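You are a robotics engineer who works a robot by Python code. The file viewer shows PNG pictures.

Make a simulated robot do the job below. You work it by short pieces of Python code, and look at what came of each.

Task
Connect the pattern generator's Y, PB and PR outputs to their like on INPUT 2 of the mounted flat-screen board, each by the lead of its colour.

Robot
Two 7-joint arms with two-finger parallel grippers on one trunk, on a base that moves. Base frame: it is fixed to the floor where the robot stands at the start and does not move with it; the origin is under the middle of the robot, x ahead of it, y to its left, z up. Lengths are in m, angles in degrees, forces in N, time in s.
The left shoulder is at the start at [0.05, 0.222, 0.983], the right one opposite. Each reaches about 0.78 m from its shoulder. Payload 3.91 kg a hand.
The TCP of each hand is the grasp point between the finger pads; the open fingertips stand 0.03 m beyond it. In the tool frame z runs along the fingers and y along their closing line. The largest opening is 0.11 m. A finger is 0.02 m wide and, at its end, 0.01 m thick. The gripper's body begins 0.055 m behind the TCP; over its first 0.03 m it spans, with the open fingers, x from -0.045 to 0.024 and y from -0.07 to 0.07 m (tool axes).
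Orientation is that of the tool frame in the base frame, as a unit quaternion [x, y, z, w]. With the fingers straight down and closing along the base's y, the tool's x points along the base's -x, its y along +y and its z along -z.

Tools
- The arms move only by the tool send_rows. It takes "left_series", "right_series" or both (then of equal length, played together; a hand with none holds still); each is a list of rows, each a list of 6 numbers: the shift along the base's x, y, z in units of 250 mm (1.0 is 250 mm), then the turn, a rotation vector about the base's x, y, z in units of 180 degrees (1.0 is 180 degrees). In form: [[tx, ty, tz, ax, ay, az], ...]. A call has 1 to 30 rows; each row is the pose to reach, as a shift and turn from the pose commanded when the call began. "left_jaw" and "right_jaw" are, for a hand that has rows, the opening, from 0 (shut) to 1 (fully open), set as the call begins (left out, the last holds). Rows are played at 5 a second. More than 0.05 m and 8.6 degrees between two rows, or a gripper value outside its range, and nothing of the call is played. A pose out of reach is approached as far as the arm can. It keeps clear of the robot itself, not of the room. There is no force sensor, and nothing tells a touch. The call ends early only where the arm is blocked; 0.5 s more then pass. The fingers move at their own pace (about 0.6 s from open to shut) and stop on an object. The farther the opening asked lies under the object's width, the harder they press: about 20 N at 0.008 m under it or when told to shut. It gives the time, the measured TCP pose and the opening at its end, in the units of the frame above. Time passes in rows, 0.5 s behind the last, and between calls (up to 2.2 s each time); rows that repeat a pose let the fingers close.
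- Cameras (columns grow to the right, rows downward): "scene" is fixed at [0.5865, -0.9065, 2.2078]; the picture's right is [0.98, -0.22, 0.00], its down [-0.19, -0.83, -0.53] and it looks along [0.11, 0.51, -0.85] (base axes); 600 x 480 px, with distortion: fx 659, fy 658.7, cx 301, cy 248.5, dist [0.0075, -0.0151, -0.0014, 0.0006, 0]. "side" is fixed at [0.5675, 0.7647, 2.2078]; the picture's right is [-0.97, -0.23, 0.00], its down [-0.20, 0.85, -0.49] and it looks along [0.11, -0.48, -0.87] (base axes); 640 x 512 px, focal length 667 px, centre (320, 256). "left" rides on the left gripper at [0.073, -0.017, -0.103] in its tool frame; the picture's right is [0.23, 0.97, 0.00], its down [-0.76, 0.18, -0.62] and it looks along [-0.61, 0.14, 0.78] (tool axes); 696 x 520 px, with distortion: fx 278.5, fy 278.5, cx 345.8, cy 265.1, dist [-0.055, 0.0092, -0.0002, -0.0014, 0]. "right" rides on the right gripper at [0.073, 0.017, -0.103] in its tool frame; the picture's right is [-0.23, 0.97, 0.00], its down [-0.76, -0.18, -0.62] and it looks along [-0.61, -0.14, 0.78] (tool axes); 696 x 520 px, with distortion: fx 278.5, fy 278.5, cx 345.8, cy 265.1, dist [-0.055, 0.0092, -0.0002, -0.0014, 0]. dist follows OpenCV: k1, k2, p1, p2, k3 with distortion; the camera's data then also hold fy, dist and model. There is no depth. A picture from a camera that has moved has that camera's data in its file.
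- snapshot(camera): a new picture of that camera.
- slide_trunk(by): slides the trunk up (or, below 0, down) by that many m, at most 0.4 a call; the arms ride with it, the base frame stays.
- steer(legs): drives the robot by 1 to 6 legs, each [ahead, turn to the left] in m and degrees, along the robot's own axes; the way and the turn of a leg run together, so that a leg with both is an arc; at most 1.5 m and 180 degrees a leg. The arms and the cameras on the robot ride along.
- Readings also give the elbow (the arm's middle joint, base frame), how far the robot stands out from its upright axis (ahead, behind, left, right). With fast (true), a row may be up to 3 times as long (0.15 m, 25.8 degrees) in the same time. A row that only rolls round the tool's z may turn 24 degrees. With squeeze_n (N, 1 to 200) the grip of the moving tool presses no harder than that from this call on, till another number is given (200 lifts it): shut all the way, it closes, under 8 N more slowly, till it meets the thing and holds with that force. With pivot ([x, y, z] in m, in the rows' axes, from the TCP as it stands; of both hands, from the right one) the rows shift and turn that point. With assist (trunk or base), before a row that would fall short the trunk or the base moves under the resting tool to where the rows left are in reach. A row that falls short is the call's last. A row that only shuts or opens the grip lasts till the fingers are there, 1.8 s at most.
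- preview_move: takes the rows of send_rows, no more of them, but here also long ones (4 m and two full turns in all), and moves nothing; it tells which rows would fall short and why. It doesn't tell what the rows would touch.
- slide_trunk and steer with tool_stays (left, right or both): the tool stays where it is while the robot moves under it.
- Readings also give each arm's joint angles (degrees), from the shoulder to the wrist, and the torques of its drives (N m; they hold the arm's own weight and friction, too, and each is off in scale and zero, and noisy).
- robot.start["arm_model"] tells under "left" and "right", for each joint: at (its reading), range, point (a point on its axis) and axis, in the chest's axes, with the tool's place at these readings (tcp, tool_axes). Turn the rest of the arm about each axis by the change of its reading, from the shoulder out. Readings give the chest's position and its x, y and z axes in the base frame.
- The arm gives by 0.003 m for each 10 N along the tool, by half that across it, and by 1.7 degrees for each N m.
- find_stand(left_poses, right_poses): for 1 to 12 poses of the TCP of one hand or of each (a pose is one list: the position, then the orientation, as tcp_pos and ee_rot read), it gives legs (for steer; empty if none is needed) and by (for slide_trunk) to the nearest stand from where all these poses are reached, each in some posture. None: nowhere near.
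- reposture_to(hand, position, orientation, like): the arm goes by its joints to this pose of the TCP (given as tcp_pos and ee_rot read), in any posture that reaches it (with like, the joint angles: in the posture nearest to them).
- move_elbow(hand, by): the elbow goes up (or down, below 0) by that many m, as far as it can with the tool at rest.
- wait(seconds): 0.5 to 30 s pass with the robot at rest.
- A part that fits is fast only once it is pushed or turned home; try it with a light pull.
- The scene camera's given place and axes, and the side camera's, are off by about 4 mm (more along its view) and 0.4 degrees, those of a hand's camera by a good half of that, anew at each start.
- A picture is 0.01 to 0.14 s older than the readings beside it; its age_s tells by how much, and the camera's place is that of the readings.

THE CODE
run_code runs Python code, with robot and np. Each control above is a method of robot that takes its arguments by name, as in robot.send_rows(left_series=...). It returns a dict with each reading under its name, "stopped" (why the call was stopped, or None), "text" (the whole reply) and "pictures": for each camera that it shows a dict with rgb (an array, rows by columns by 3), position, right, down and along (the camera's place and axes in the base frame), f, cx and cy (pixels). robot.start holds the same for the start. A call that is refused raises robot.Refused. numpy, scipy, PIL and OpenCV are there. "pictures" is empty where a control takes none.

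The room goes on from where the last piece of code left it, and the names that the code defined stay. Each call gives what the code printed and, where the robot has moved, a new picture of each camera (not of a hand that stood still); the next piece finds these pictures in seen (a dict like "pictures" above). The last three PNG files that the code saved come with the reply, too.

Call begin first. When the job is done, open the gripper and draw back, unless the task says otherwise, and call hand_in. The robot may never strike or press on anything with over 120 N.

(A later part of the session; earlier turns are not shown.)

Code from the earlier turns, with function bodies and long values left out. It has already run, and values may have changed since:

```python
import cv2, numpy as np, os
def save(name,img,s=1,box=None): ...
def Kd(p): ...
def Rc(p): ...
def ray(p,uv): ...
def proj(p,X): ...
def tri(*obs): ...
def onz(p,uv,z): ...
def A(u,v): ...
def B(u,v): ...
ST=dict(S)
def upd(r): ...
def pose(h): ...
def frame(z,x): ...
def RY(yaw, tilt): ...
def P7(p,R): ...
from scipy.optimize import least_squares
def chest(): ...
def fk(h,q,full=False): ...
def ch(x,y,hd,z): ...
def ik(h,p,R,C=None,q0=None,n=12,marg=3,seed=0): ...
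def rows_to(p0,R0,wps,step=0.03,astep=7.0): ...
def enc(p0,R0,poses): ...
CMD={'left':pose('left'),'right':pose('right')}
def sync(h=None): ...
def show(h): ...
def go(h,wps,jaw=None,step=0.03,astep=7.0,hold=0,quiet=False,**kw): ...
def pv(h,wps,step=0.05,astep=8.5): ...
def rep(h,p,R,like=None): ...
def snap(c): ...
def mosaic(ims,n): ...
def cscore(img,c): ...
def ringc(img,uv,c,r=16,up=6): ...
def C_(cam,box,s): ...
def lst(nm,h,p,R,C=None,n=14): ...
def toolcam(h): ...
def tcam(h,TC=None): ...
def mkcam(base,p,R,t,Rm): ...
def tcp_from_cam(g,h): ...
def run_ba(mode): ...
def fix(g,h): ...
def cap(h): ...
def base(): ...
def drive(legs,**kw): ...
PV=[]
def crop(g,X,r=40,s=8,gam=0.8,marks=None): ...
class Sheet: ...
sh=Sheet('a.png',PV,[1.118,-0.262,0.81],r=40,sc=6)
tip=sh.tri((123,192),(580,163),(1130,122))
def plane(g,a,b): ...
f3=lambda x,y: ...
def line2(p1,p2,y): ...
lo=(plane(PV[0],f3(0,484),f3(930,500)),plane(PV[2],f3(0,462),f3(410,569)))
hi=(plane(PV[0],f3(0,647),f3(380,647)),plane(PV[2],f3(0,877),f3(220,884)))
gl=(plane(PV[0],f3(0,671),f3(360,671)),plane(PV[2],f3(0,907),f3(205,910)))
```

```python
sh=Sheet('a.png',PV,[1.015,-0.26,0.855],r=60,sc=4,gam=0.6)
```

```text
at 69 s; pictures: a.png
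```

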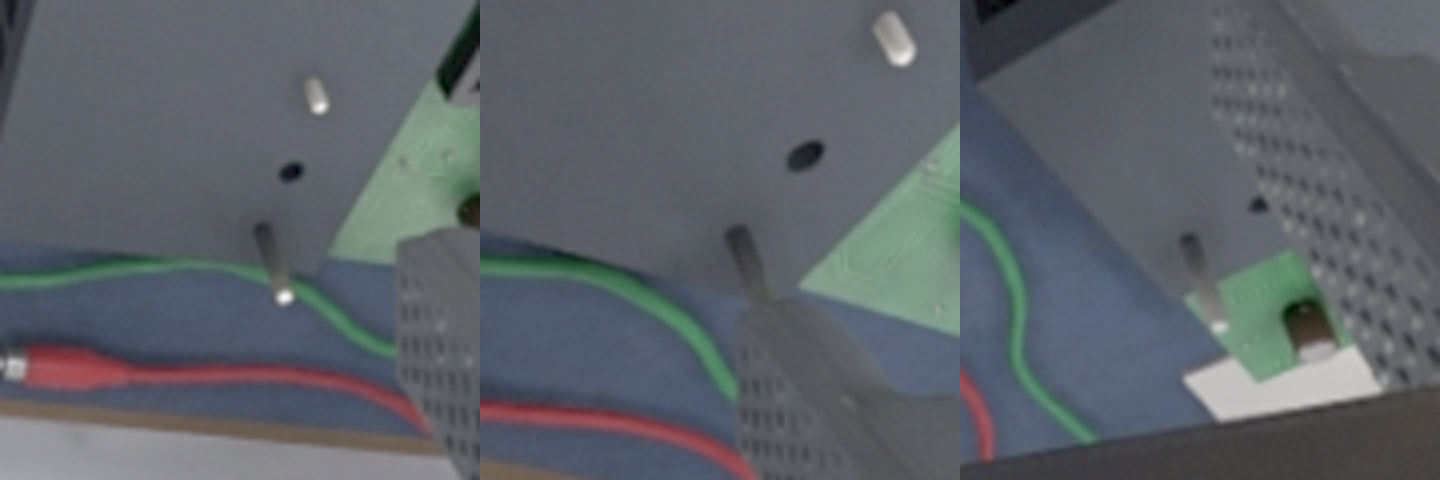

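```python
print('post top',sh.tri((285,297),(1219,328)),'base',sh.tri((263,230),(738,233),(1190,240)))
post=sh.tri((285,297),(1219,328))[0]
def tcp_for(center,R,zb=0.8008,clear=0.001):
    # TCP such that the pad chord at the plug axis is centred on center, lowest corner clear above the bench
    M=R.as_matrix();cs=[0.03*M[:,2]+s*0.01*M[:,0] for s in (1,-1)]
    z=zb+clear-min(c[2] for c in cs);h=center[2]-z
    poly=[(0.01,-0.05),(0.01,0.03),(-0.01,0.03),(-0.01,-0.05)];P=[a*M[:,0]+b*M[:,2] for a,b in poly];I=[]
    for a,b in zip(P[:-1],P[1:]):
        if (a[2]-h)*(b[2]-h)<0: I.append(a+(b-a)*(h-a[2])/(b[2]-a[2]))
    m=np.mean(I,0);return np.array([center[0]-m[0],center[1]-m[1],z]),np.linalg.norm(I[0]-I[1])
def boxd(X,p,R,lo,hi):
    q=R.inv().apply(np.array(X)-p);return np.linalg.norm(q-np.clip(q,lo,hi))
cen=np.array([1.1094,-0.258,0.807])
for psi,th in [(45,30),(45,25),(40,25),(40,30),(50,20),(45,20),(35,30)]:
    R=RY(90-psi,th);p,chord=tcp_for(cen,R)
    fr=[[1.157-0.075*(y+0.26),y,z] for y in np.arange(-0.45,-0.1,0.004) for z in np.arange(0.912,0.97,0.004)]
    d1=min(boxd(X,p,R,[-0.025,-0.073,-0.13],[0.025,0.073,-0.055]) for X in fr)
    d2=min(boxd(X,p,R,[-0.045,-0.073,-0.13],[0.025,0.073,-0.055]) for X in fr)
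    print(psi,th,p,round(chord,4),'frame',round(d1,3),round(d2,3),'post',round(boxd(post,p,R,[-0.025,-0.073,-0.13],[0.025,0.073,-0.055]),3))
```

```text
post top (array([ 1.0178, -0.2507,  0.867 ]), array([0.0003, 0.0003])) base (array([ 1.0174, -0.2509,  0.8468]), array([0.0002, 0.0002, 0.0001]))
45 30 [ 1.1028 -0.2646  0.8328] 0.012 frame 0.018 0.002 post 0.001
45 25 [ 1.1038 -0.2636  0.8332] 0.0136 frame 0.012 0.0 post 0.008
40 25 [ 1.1043 -0.2641  0.8332] 0.0136 frame 0.007 0.0 post 0.006
40 30 [ 1.1034 -0.2652  0.8328] 0.012 frame 0.012 0.0 post 0.004
50 20 [ 1.104  -0.2625  0.8334] 0.0162 frame 0.012 0.0 post 0.019
45 20 [ 1.1044 -0.263   0.8334] 0.0162 frame 0.006 0.0 post 0.014
35 30 [ 1.104  -0.2657  0.8328] 0.012 frame 0.007 0.0 post 0.009
at 69 s; pictures: none, as the robot has not moved
```

```python
Rg=RY(40,25);pg,_=tcp_for(cen,Rg);zt=Rg.as_matrix()[:,2]
dv=zt*0.7+np.array([0,0,-1])*0.3;dv/=np.linalg.norm(dv)
for s in (0,0.01,0.02,0.04,0.06):
    p=pg-dv*s
    print(s,round(min(boxd(X,p,Rg,[-0.025,-0.073,-0.13],[0.025,0.073,-0.055]) for X in fr),3),round(min(boxd(X,p,Rg,[-0.045,-0.04,-0.13],[0.025,0.04,-0.055]) for X in fr),3),round(boxd(post,p,Rg,[-0.025,-0.073,-0.13],[0.025,0.073,-0.055]),3))
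go('right',([1.05,-0.32,0.90],Rg),jaw=0.066/0.11)
pv('right',(pg,Rg))
go('right',[(pg-dv*0.06,Rg),(pg-dv*0.02,Rg)],step=0.01,hold=2)
g=cap('right')
def fingers(p,R,w):
    return np.array([p+R.apply([sx*0.01,sy*w/2,0.03]) for sx in (1,-1) for sy in (1,-1)])
sh=Sheet('a.png',[g],cen,r=110,sc=4,marks=fingers(pg,Rg,0.066))
sc_=snap('side');save('b.png',sc_['rgb'],6,(170,70,300,190))
```

```text
0 0.017 0.019 0.013
0.01 0.016 0.019 0.017
0.02 0.017 0.021 0.025
0.04 0.021 0.026 0.044
0.06 0.026 0.031 0.063
right p [ 1.0508 -0.3205  0.8992] err [ 0.8 -0.5 -0.8] rot err [-0.   0.1 -0.1] w 0.0659 q [94.1, 34.5, -80.3, 61.2, 89.2, -77.3, -4.6] elb [0.7453, -0.5153, 1.0128]
every row is in reach
right p [ 1.1005 -0.2658  0.8513] err [ 1.8  1.2 -1. ] rot err [-0.   0.1 -0.1] w 0.0659 q [91.0, 15.2, -81.3, 31.8, 89.7, -71.5, -16.0] elb [0.7718, -0.4198, 0.9995]
at 74 s; pictures: scene, right, side, a.png, b.png
```

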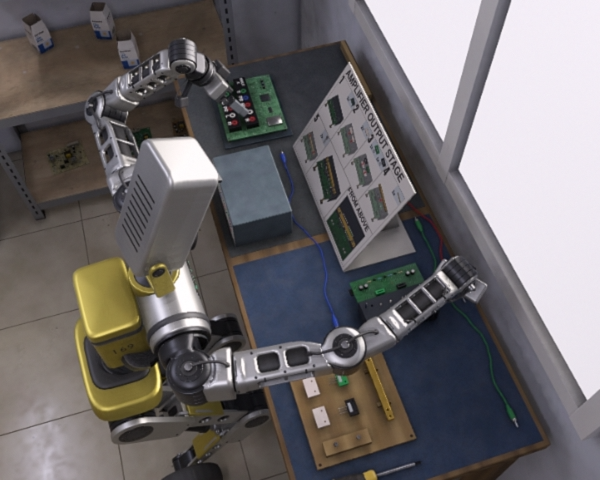

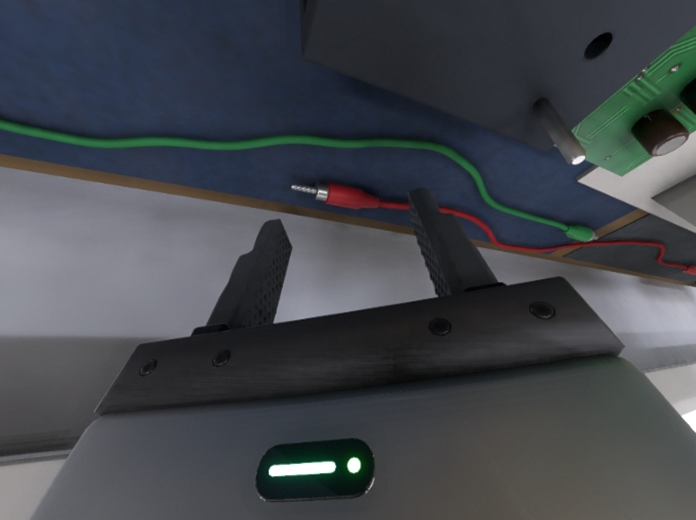

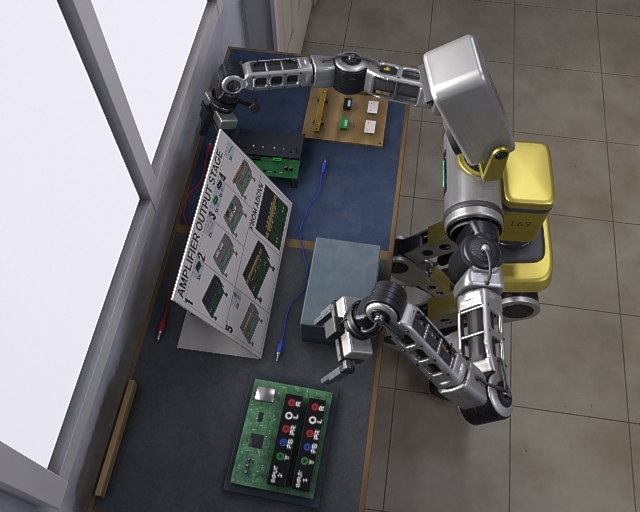

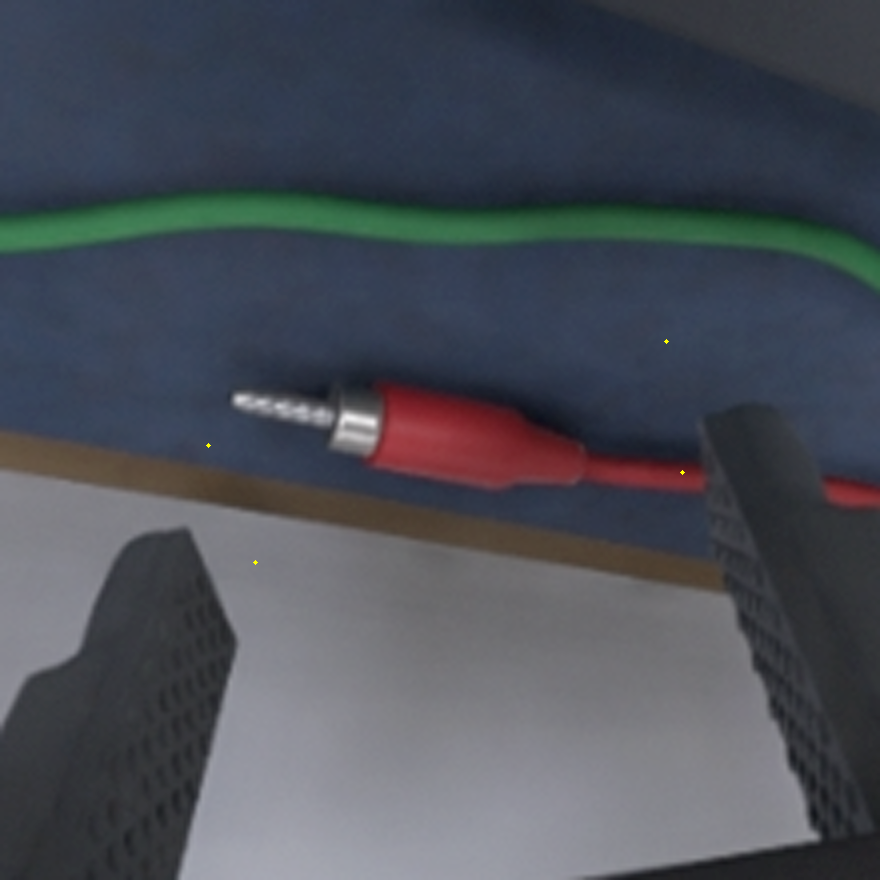

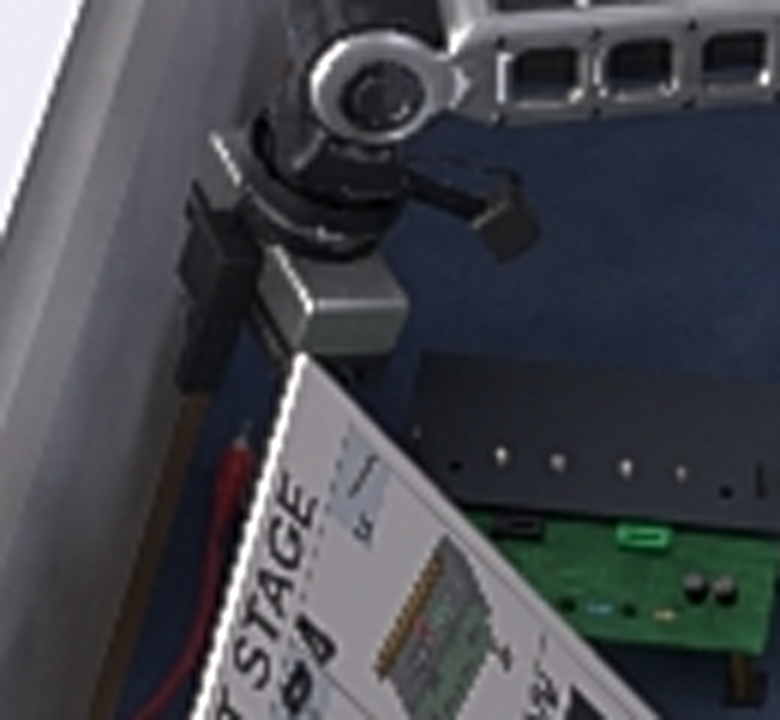

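```python
go('right',(pg+[-0.001,-0.0007,0.0005],Rg),step=0.005,hold=2)
def jaw(h,w,n=3,**kw):
    r=upd(robot.send_rows(**{h+'_series':[[0]*6]*n,h+'_jaw':float(np.clip(w/0.11,0,1))},**kw));print('w',ST[h+'_grip_width']);return r
G=[cap('right')]
for w in (0.04,0.028,0.018):
    jaw('right',w,squeeze_n=10);G.append(cap('right'))
jaw('right',0,n=6,squeeze_n=10);G.append(cap('right'))
sh=Sheet('a.png',G,cen,r=80,sc=3)
```

```text
right p [ 1.1041 -0.2629  0.8327] err [ 1.8  0.9 -1. ] rot err [-0.   0.1 -0.1] w 0.0659 q [89.3, 13.8, -81.0, 29.5, 89.2, -69.8, -17.2] elb [0.7739, -0.4134, 0.9929]
w 0.0402
w 0.0286
w 0.0181
w 0.0102
at 82 s; pictures: scene, right, side, a.png
```

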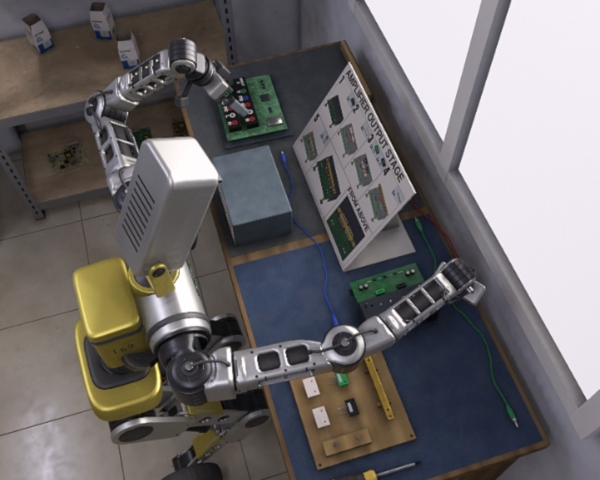

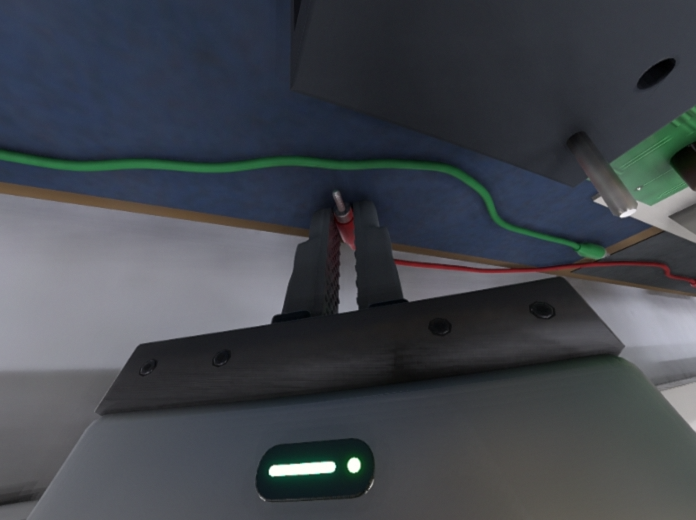

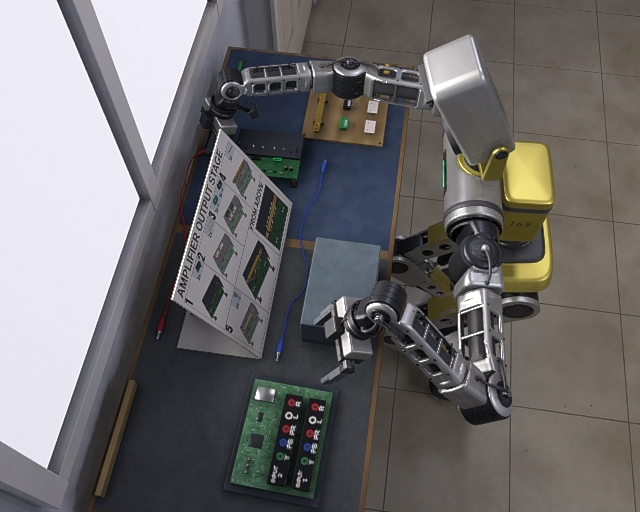

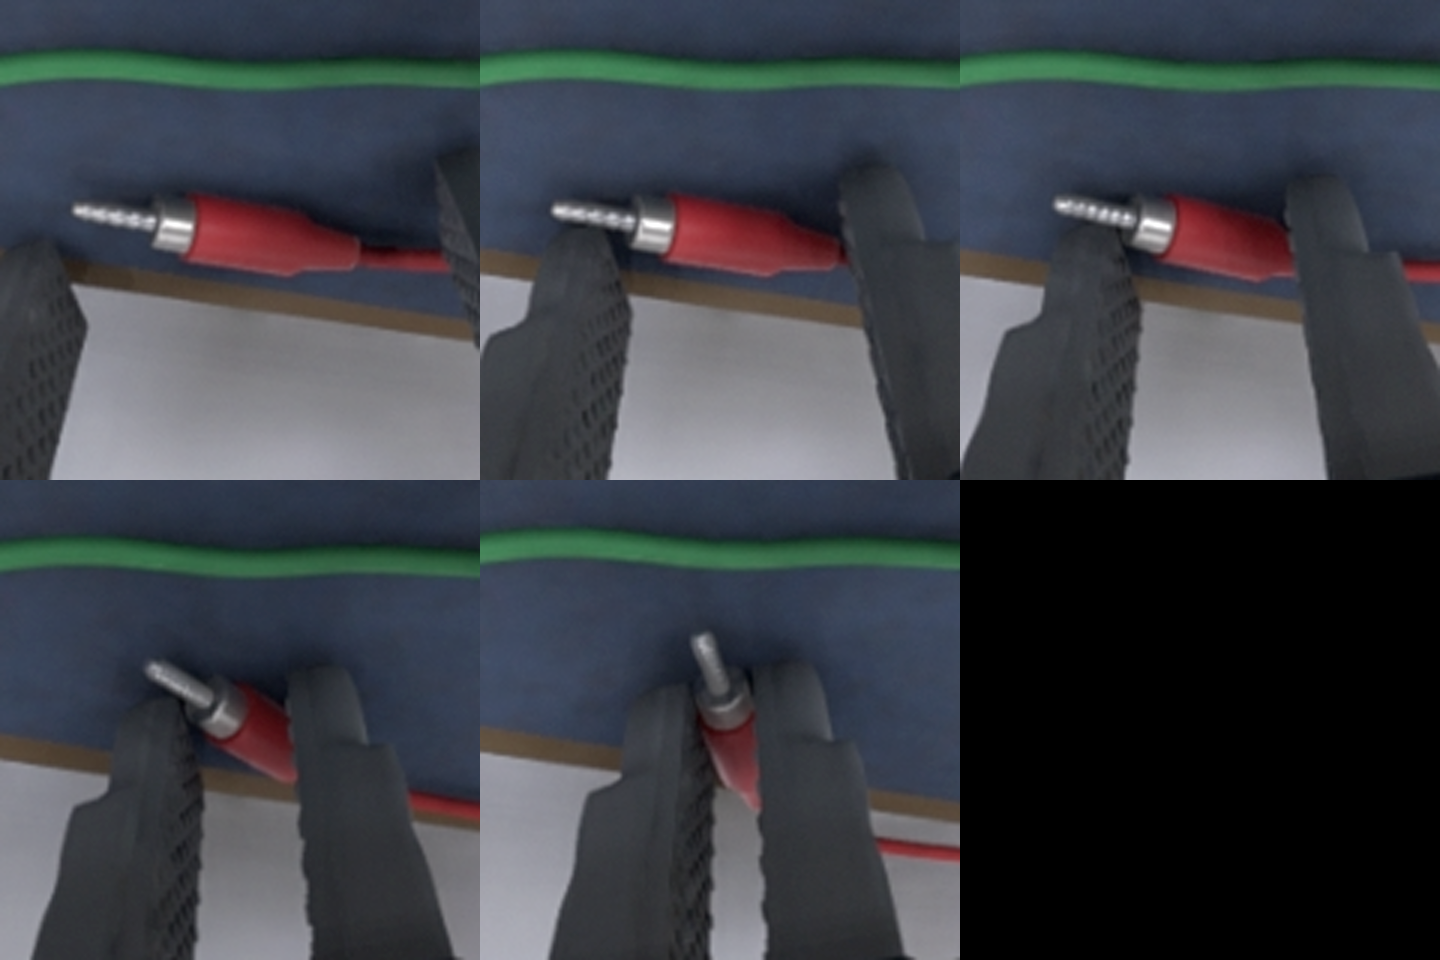

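```python
p,R=CMD['right']
go('right',[(p-dv*0.03,R),(p-dv*0.03+[-0.02,-0.05,0.005],R)],step=0.01,squeeze_n=15)
wps=[(np.array([1.05,-0.42,0.862]),RY(60,25)),(np.array([1.02,-0.50,0.855]),RY(72,25))]
pv('right',wps)
go('right',wps,step=0.012,astep=3,hold=2)
```

```text
right p [ 1.0753 -0.3208  0.8675] err [-0.1 -1.2  0.2] rot err [-0.2  0.1  0.2] w 0.0101 q [91.3, 29.9, -81.3, 51.3, 89.6, -73.6, -10.9] elb [0.7569, -0.4979, 1.0009]
every row is in reach
right p [ 1.0209 -0.4999  0.8548] err [ 0.9  0.1 -0.2] rot err [-0.1 -0.2  0.1] w 0.0101 q [86.8, 49.4, -73.8, 48.0, 101.8, -88.0, -64.8] elb [0.7096, -0.5869, 0.9875]
at 89 s; pictures: scene, right, side
```

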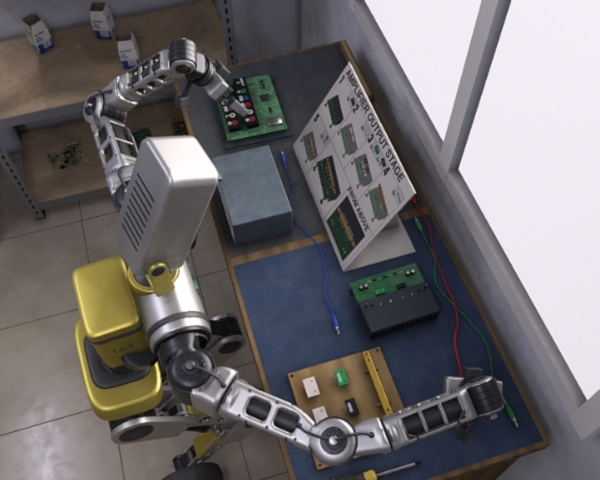

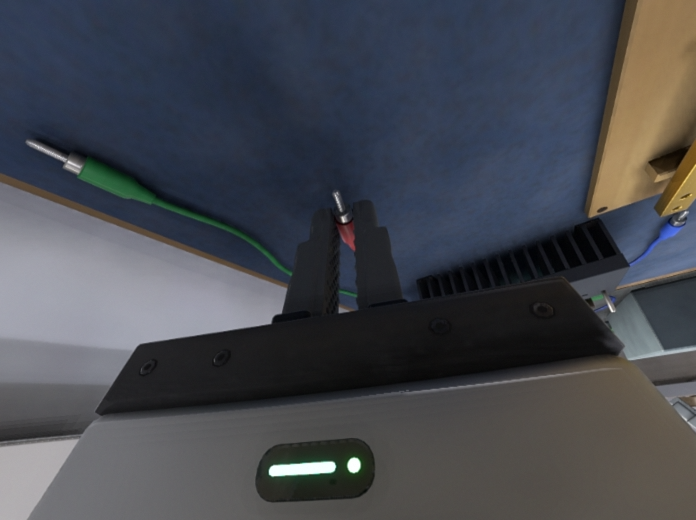

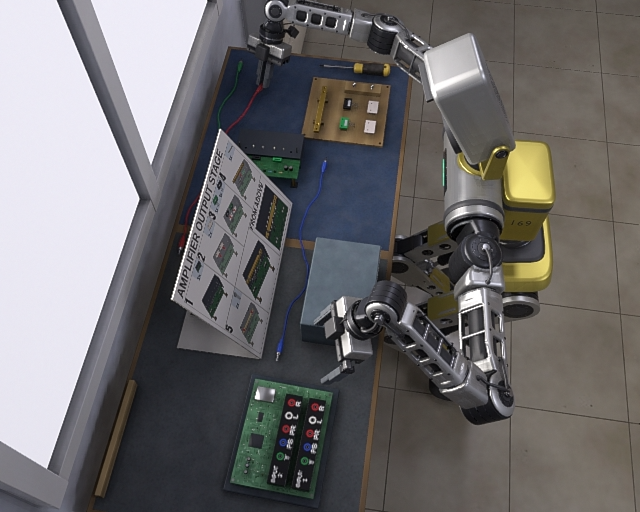

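```python
R=RY(70,25)
go('right',[([1.005,-0.535,0.845],R),([1.004,-0.538,0.834],R)],step=0.008,hold=2)
jaw('right',0.035)
go('right',([1.0,-0.545,0.885],R),step=0.015,hold=2)
Q=[cap('right')]
wps=[(np.array([0.99,-0.53,0.90]),RY(10,15)),(np.array([0.99,-0.52,0.90]),RY(-50,15)),(np.array([0.99,-0.52,0.89]),RY(-105,20))]
pv('right',wps)
go('right',wps[:1],hold=2);Q.append(cap('right'))
go('right',wps[1:],hold=2);Q.append(cap('right'))
sh=Sheet('a.png',Q,[1.007,-0.53,0.807],r=48,sc=5)
```

```text
right p [ 1.0053 -0.5385  0.8342] err [ 1.3 -0.5  0.2] rot err [-0.  0. -0.] w 0.0101 q [83.1, 55.1, -72.5, 50.9, 102.3, -86.6, -66.3] elb [0.6924, -0.605, 0.9771]
w 0.0351
right p [ 0.9996 -0.5443  0.8849] err [-0.4  0.7 -0.1] rot err [-0.  0. -0.] w 0.0351 q [90.2, 55.1, -73.0, 49.7, 101.9, -92.9, -64.9] elb [0.6934, -0.6104, 1.0004]
every row is in reach
right p [ 0.9896 -0.5301  0.9002] err [-0.4 -0.1  0.2] rot err [-0.   0.  -0.3] w 0.0351 q [96.0, 59.1, -80.5, 72.3, 85.4, -90.2, 11.6] elb [0.6755, -0.6232, 1.0115]
right p [ 0.9909 -0.52    0.8889] err [ 0.9  0.  -1.1] rot err [-0.1 -0.1 -0.1] w 0.0351 q [97.6, 39.5, -87.8, 52.3, 73.1, -110.4, 122.1] elb [0.7352, -0.5433, 1.02]
at 99 s; pictures: scene, right, side, a.png
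```

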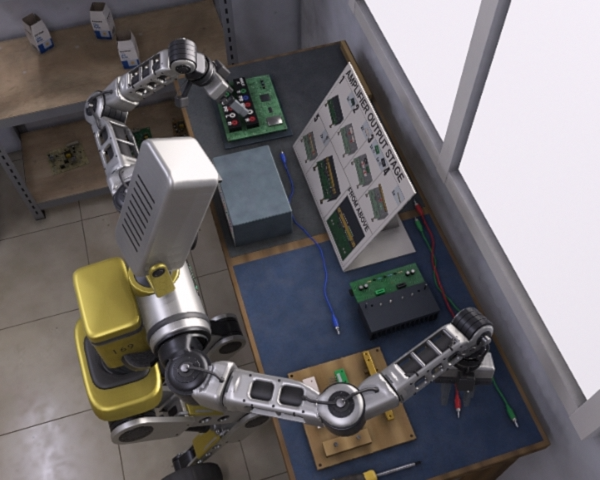

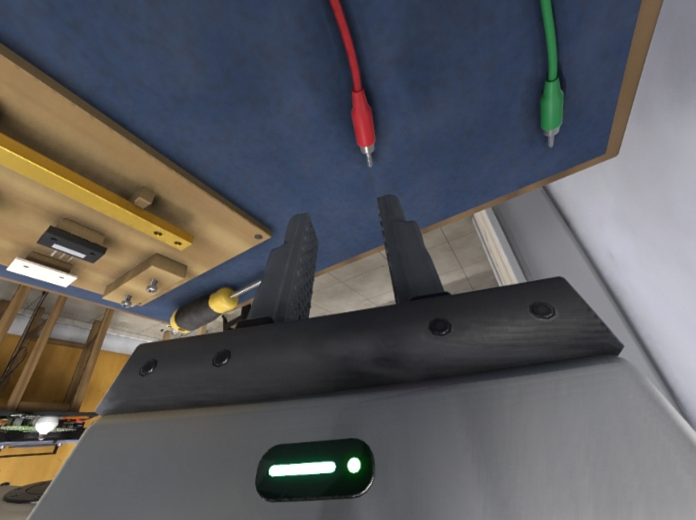

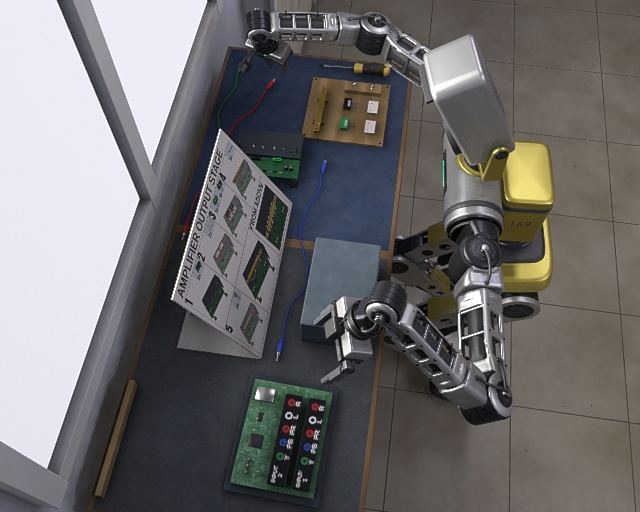

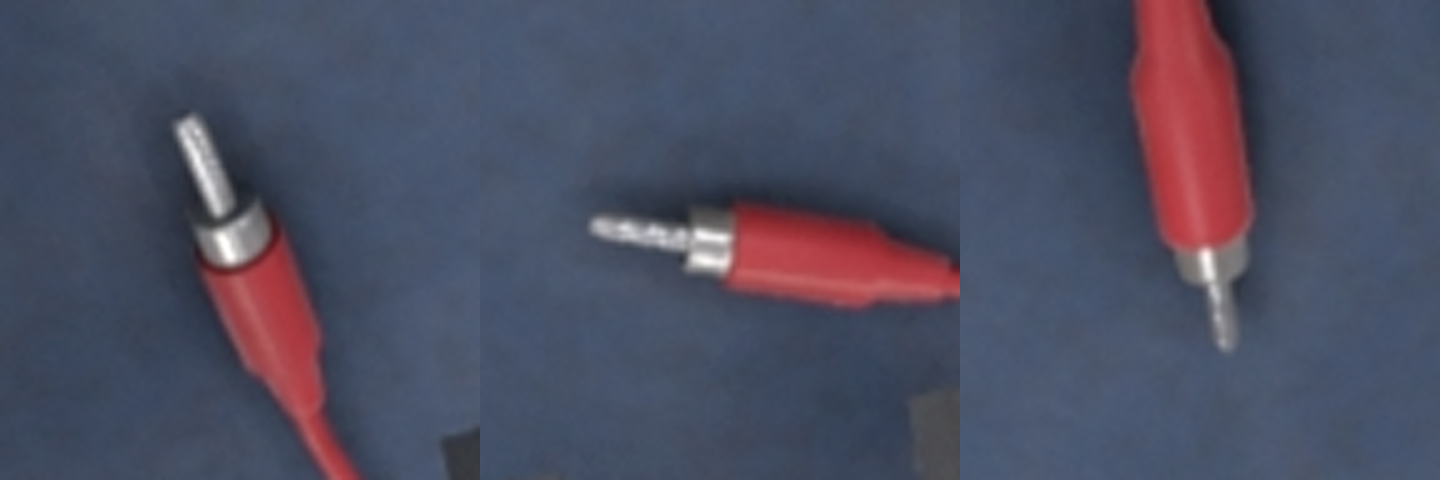

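```python
PROF=[(0,0.0005),(0.0015,0.0017),(0.014,0.0017),(0.014,0.0049),(0.0205,0.0049),(0.0205,0.006),(0.0405,0.006),(0.0425,0.0047),(0.052,0.0034)]
def sil(g,tip,d):
    # d: unit vector from tail to tip
    L=[];Rr=[]
    for s,r in PROF:
        c=tip-d*s;n=np.cross(d,c-g['position']);n/=np.linalg.norm(n);L.append(c+n*r);Rr.append(c-n*r)
    return np.array(L+Rr[::-1])
def dense(P,step=0.002):
    out=[]
    for a,b in zip(P[:-1],P[1:]):
        n=max(1,int(np.linalg.norm(b-a)/step));out+=[a+(b-a)*i/n for i in range(n)]
    return np.array(out+[P[-1]])
def circ(c,d,r,n=16):
    a=np.cross(d,[0.3,0.2,0.93]);a/=np.linalg.norm(a);b=np.cross(d,a)
    return np.array([c+r*(a*np.cos(t)+b*np.sin(t)) for t in np.arange(n)*2*np.pi/n])
def plugmarks(tip,d): return lambda g:np.vstack([dense(sil(g,tip,d)),circ(tip-d*0.0205,d,0.006,12)])
def unit(v): v=np.array(v,float);return v/np.linalg.norm(v)
def fitplug(obs,tip0,d0,prior=None):
    # obs: (cam,uv,s) ; s = distance from the tip along the axis, or None for 'somewhere on the axis'
    def un(x):
        a=unit(np.cross(d0,[0.3,0.2,0.93]));b=np.cross(d0,a)
        return tip0+x[:3]/1000,unit(d0+a*x[3]/50+b*x[4]/50)
    def f(x):
        t,d=un(x);r=[]
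        for g,uv,s in obs:
            if s is None:
                o,v=ray(g,uv);n=unit(np.cross(v,d));r.append(n@(t-o)/np.linalg.norm(t-o)*278.5)
            else: r+=list(proj(g,t-d*s)-uv)
        if prior: r+=list(prior(t,d))
        return np.array(r)
    s=least_squares(f,np.zeros(5));t,d=un(s.x);print('resid px',np.round(s.fun,1));return t,d
obs=[(*sh(186,117),0),(*sh(589,226),0),(*sh(1227,352),0),(*sh(283,345),None),(*sh(866,265),None),(*sh(1183,80),None),(*sh(242,250),None),(*sh(735,247),None),(*sh(1207,220),None)]
tipA,dA=fitplug(obs,np.array([0.995,-0.56,0.807]),unit([-0.3,-0.9,0]));print(tipA,dA,np.degrees(np.arctan2(dA[1],dA[0])))
sh=Sheet('a.png',Q,tipA-dA*0.026,r=60,sc=4,marks=plugmarks(tipA,dA))
```

```text
resid px [-0.2  0.5 -0.2 -0.6  0.2  0.1 -0.4 -0.   0.3 -0.2  0.4  0.2]
[ 1.0027 -0.5484  0.8059] [-0.2712 -0.9624  0.0146] -105.73945361862738
at 99 s; pictures: a.png
```

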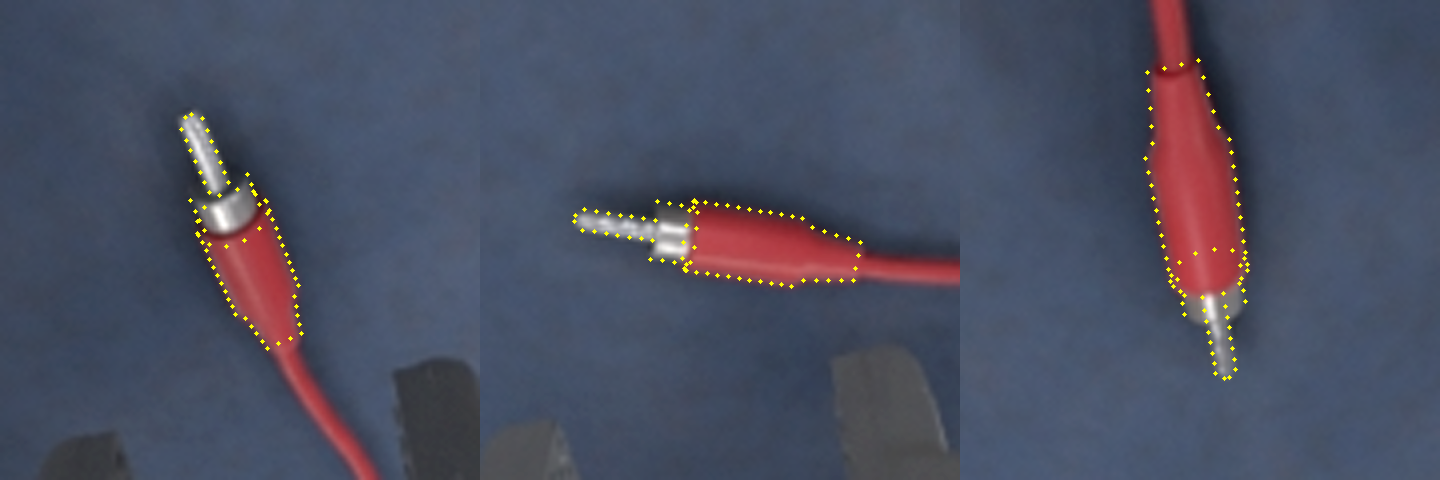

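```python
PROF=[(0,0.0005),(0.0015,0.0016),(0.014,0.0016),(0.014,0.0046),(0.020,0.0046),(0.020,0.0058),(0.0400,0.0058),(0.042,0.0046),(0.052,0.0032)]
ZB=0.8000
def goc(h,p,R,step=0.005,n=2,**kw):
    # go, then trim the steady error once
    r=go(h,(p,R),step=step,hold=2,quiet=True,**kw)
    if r['stopped']: return r
    g=cap(h);e=np.array(p)-g['tcp'][0]
    return go(h,(CMD[h][0]+e*0.8,R),hold=2)
yaw=np.degrees(np.arctan2(dA[1],dA[0]));Rg=RY(yaw,12)
cen=tipA-dA*0.032;cen[2]=ZB+0.0058
pg,chord=tcp_for(cen,Rg,ZB,0.0007);print(pg,chord)
pv('right',(pg,Rg))
go('right',(pg+[0,0,0.03],Rg),jaw=0.028/0.11,hold=2)
goc('right',pg+[0,0,0.004],Rg)
go('right',(CMD['right'][0]-[0,0,0.004],Rg),hold=2)
G=[cap('right')];print(G[0]['tcp'][0]-pg)
jaw('right',0,n=6,squeeze_n=10);jaw('right',0,n=4,squeeze_n=200);G.append(cap('right'))
go('right',(CMD['right'][0]+[0,0,0.03],Rg),step=0.01,hold=2);G.append(cap('right'))
sh=Sheet('a.png',G,lambda g:g['tcp'][0]+g['tcp'][1].apply([0,0,0.025]),r=60,sc=4)
```

```text
[ 1.0129 -0.5122  0.8321] 0.02044681189730059
every row is in reach
right p [ 1.0136 -0.5117  0.8618] err [ 0.7  0.5 -0.3] rot err [ 0.2  0.3 -0.1] w 0.028 q [94.0, 36.4, -84.3, 42.5, 75.8, -104.0, 118.4] elb [0.7449, -0.5282, 1.0066]
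right p [ 1.0122 -0.5129  0.8363] err [ 0.5 -0.1 -0.2] rot err [ 0.1  0.3 -0.1] w 0.028 q [91.1, 37.6, -83.8, 44.7, 75.4, -101.7, 119.8] elb [0.7408, -0.5336, 0.9945]
right p [ 1.0132 -0.5123  0.8321] err [ 1.5  0.5 -0.4] rot err [ 0.1  0.3 -0.1] w 0.028 q [90.7, 37.6, -83.7, 44.8, 75.3, -101.4, 119.9] elb [0.7446, -0.5317, 0.9948]
[0.0006 0.0005 0.0007]
w 0.0104
w 0.0101
right p [ 1.0124 -0.5132  0.8633] err [ 0.7 -0.4  0.8] rot err [ 0.1  0.3 -0.1] w 0.0101 q [93.6, 37.0, -82.9, 43.7, 74.8, -104.6, 118.8] elb [0.7418, -0.5322, 1.0077]
at 108 s; pictures: scene, right, side, a.png
```

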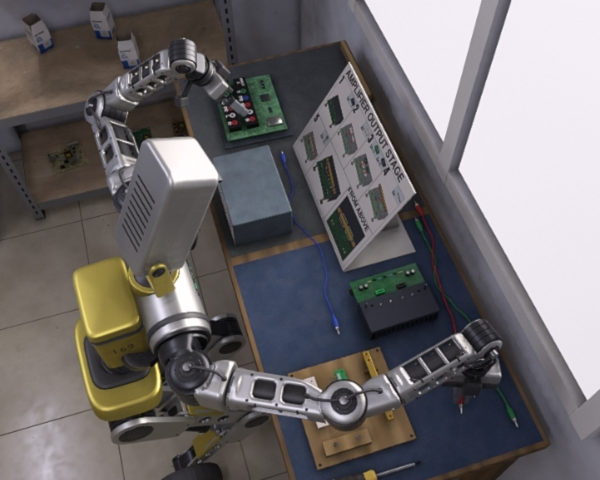

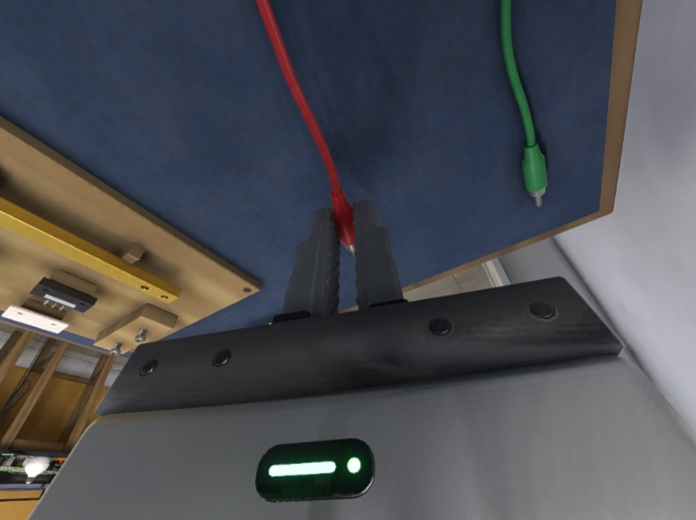

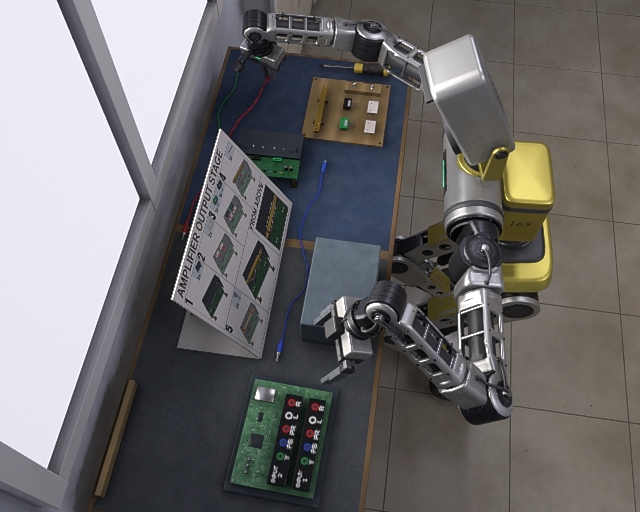

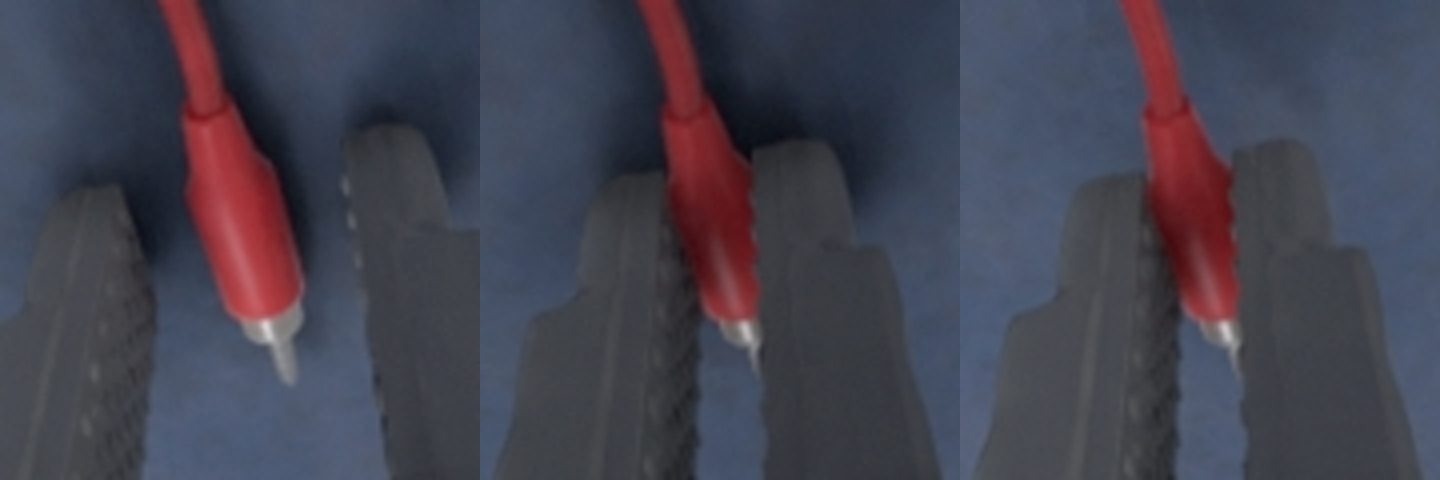

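```python
pT,RT=G[1]['tcp'];HOLD={'right':(RT.inv().apply(tipA-pT),RT.inv().apply(dA))};HOLD['right'][0][1]=0;print(HOLD)
wps=[(np.array([1.02,-0.53,0.95]),RY(-85,25)),(np.array([1.05,-0.54,1.05]),RY(-55,42)),(np.array([1.07,-0.53,1.15]),RY(-35,65))]
pv('right',wps)
go('right',wps,step=0.015,astep=4,hold=2)
```

```text
{'right': (array([-0.0317,  0.    ,  0.0339]), array([-0.9813,  0.0014,  0.1925]))}
every row is in reach
right p [ 1.0702 -0.5302  1.1496] err [ 0.2 -0.2 -0.4] rot err [0.2 0.  0.1] w 0.0101 q [121.8, 42.1, -96.6, 64.5, 47.7, -81.5, 59.2] elb [0.6977, -0.5567, 1.1107]
at 113 s; pictures: scene, right, side
```

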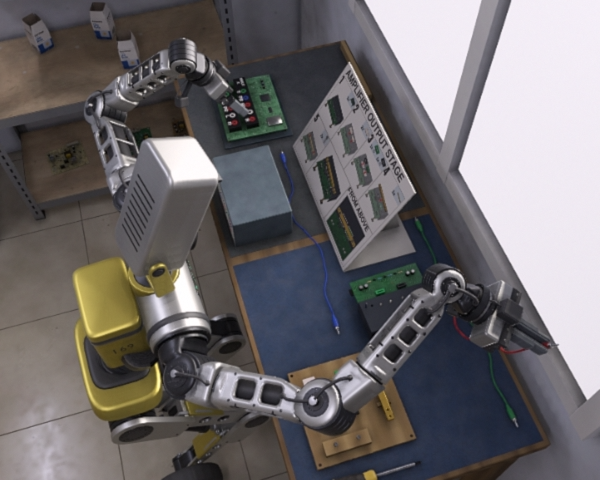

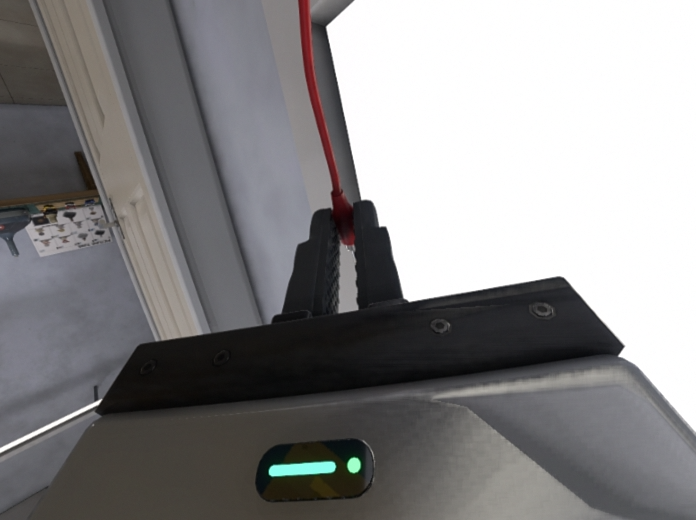

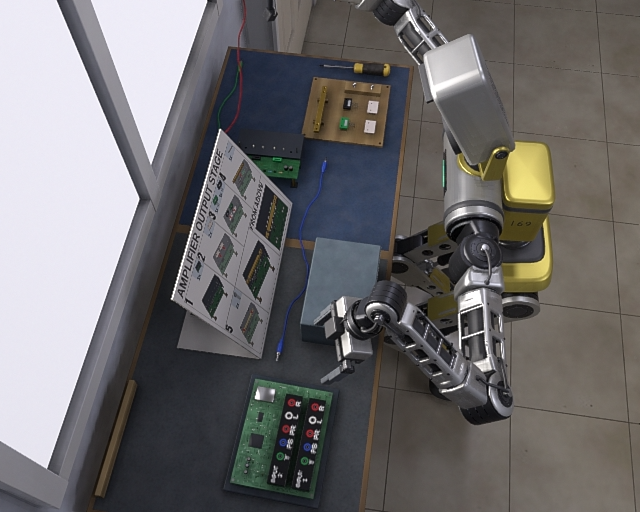

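```python
wps=[(np.array([1.08,-0.50,1.24]),RY(-20,82)),(np.array([1.06,-0.47,1.32]),RY(-10,95))]
pv('right',wps)
go('right',wps,step=0.012,astep=4,hold=2)
s1=snap('side');s2=snap('scene')
def trunk(by,**kw):
    r=upd(robot.slide_trunk(by=float(by),**kw));sync();print('chest',ST['chest position'],ST['trunk travel left (down, up)']);return r
trunk(0.16)
show('right');show('left')
save('a.png',np.hstack([s1['rgb'][0:260,140:400],s2['rgb'][200:460,330:590]]),3)
```

```text
every row is in reach
right p [ 1.0626 -0.4707  1.3207] err [ 2.6 -0.7  0.7] rot err [0. 0. 0.] w 0.0101 q [129.2, 43.1, -91.2, 66.8, 41.0, -52.8, 49.9] elb [0.6788, -0.5663, 1.1366]
chest [0.3904, -0.1939, 1.1483] [-0.392, 0.09]
right p [ 1.0623 -0.4692  1.4783] err [0. 0. 0.] rot err [0. 0. 0.] w 0.0101 q [129.6, 43.1, -91.9, 66.7, 41.3, -52.6, 50.1] elb [0.6773, -0.5626, 1.2944]
left p [0.6581 0.2993 1.1802] err [0. 0. 0.] rot err [0. 0. 0.] w 0.1102 q [99.3, 94.0, -55.8, 115.7, 92.1, -104.3, 31.6] elb [0.3562, 0.3283, 1.1628]
at 121 s; pictures: scene, right, left, side, a.png
```

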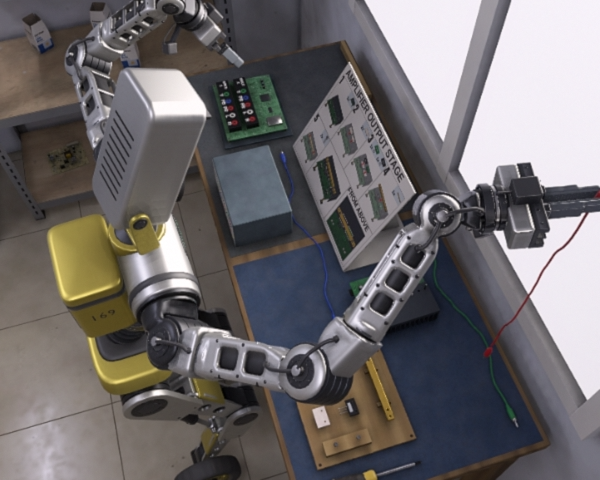

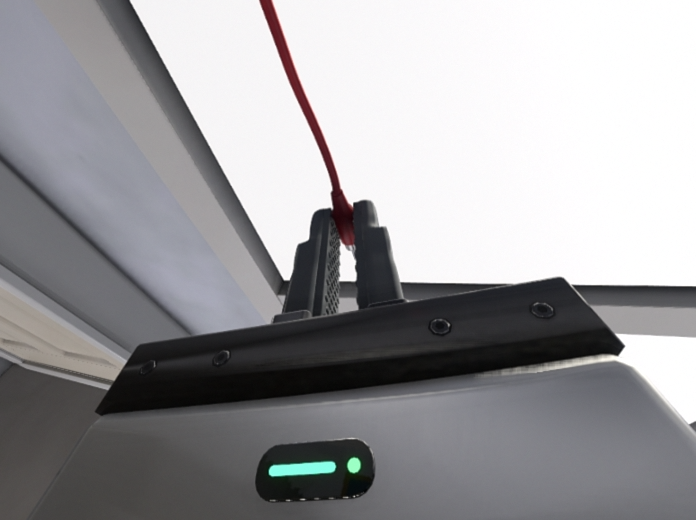

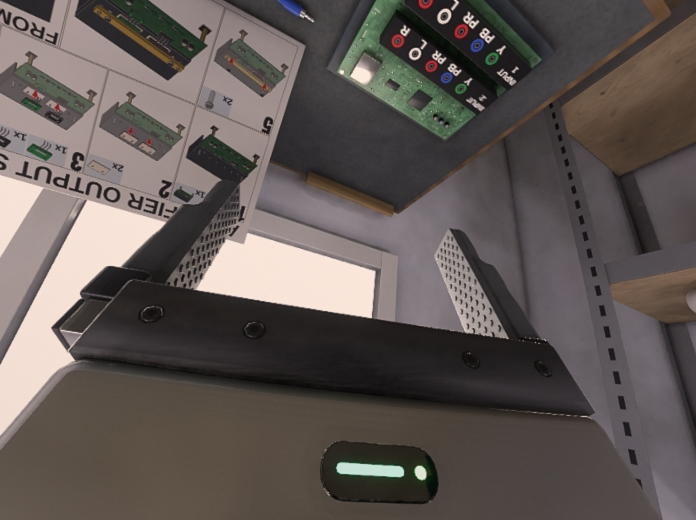

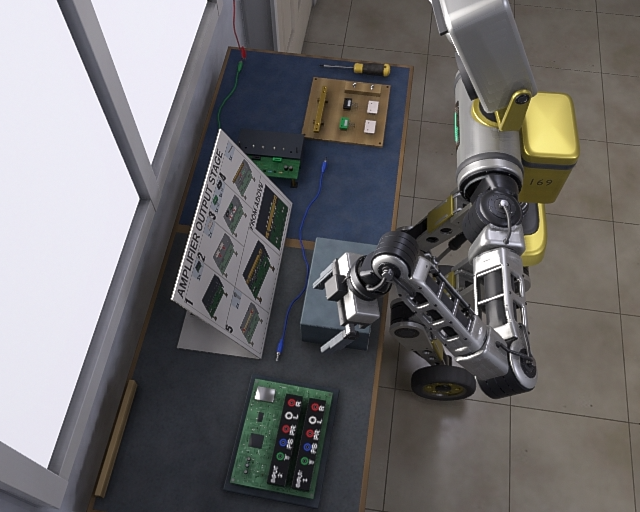

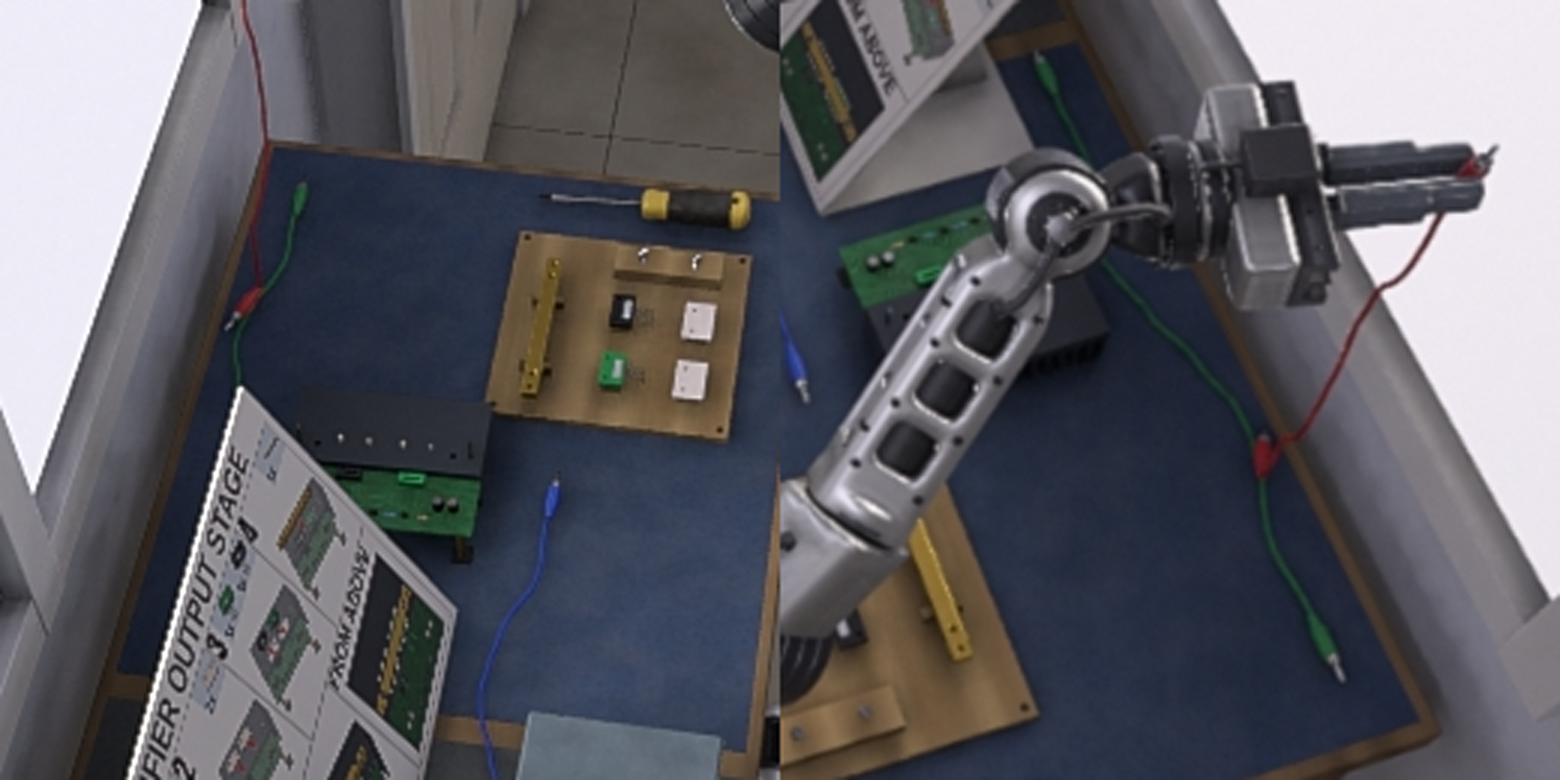

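```python
print('B',tri((seen['scene'],(487,354)),(seen['side'],(243,52))))
drive([[-0.22,0]])
wps=[(np.array([0.78,-0.40,1.49]),RY(0,98)),(np.array([0.68,-0.17,1.48]),RY(15,100))]
pv('right',wps)
go('right',wps,step=0.012,astep=4,hold=2)
wps=[(np.array([0.52,0.10,1.05]),RY(-15,45)),(np.array([0.60,-0.10,0.98]),RY(-35,55))]
pv('left',wps)
go('left',wps,hold=2)
```

```text
B (array([ 1.0691, -0.4798,  0.956 ]), array([0.0004, 0.0004]))
base [ 0.17  -0.226  8.511] [0.1726, -0.2236, 8.7] [0.1697, -0.2255, 1.1474]
every row is in reach
right p [ 0.6804 -0.1694  1.4785] err [ 0.4  0.6 -1.5] rot err [-0.   0.1  0. ] w 0.01 q [132.7, 19.3, -84.2, 88.9, 37.4, -70.3, 74.3] elb [0.4746, -0.4842, 1.3473]
every row is in reach
left p [ 0.6002 -0.0981  0.979 ] err [ 0.2  1.9 -1. ] rot err [ 0.2 -0.1  0.3] w 0.1102 q [73.0, 51.6, -84.3, 128.0, 39.6, -46.9, 47.6] elb [0.3456, 0.2487, 1.0913]
at 141 s; pictures: scene, right, left, side
```

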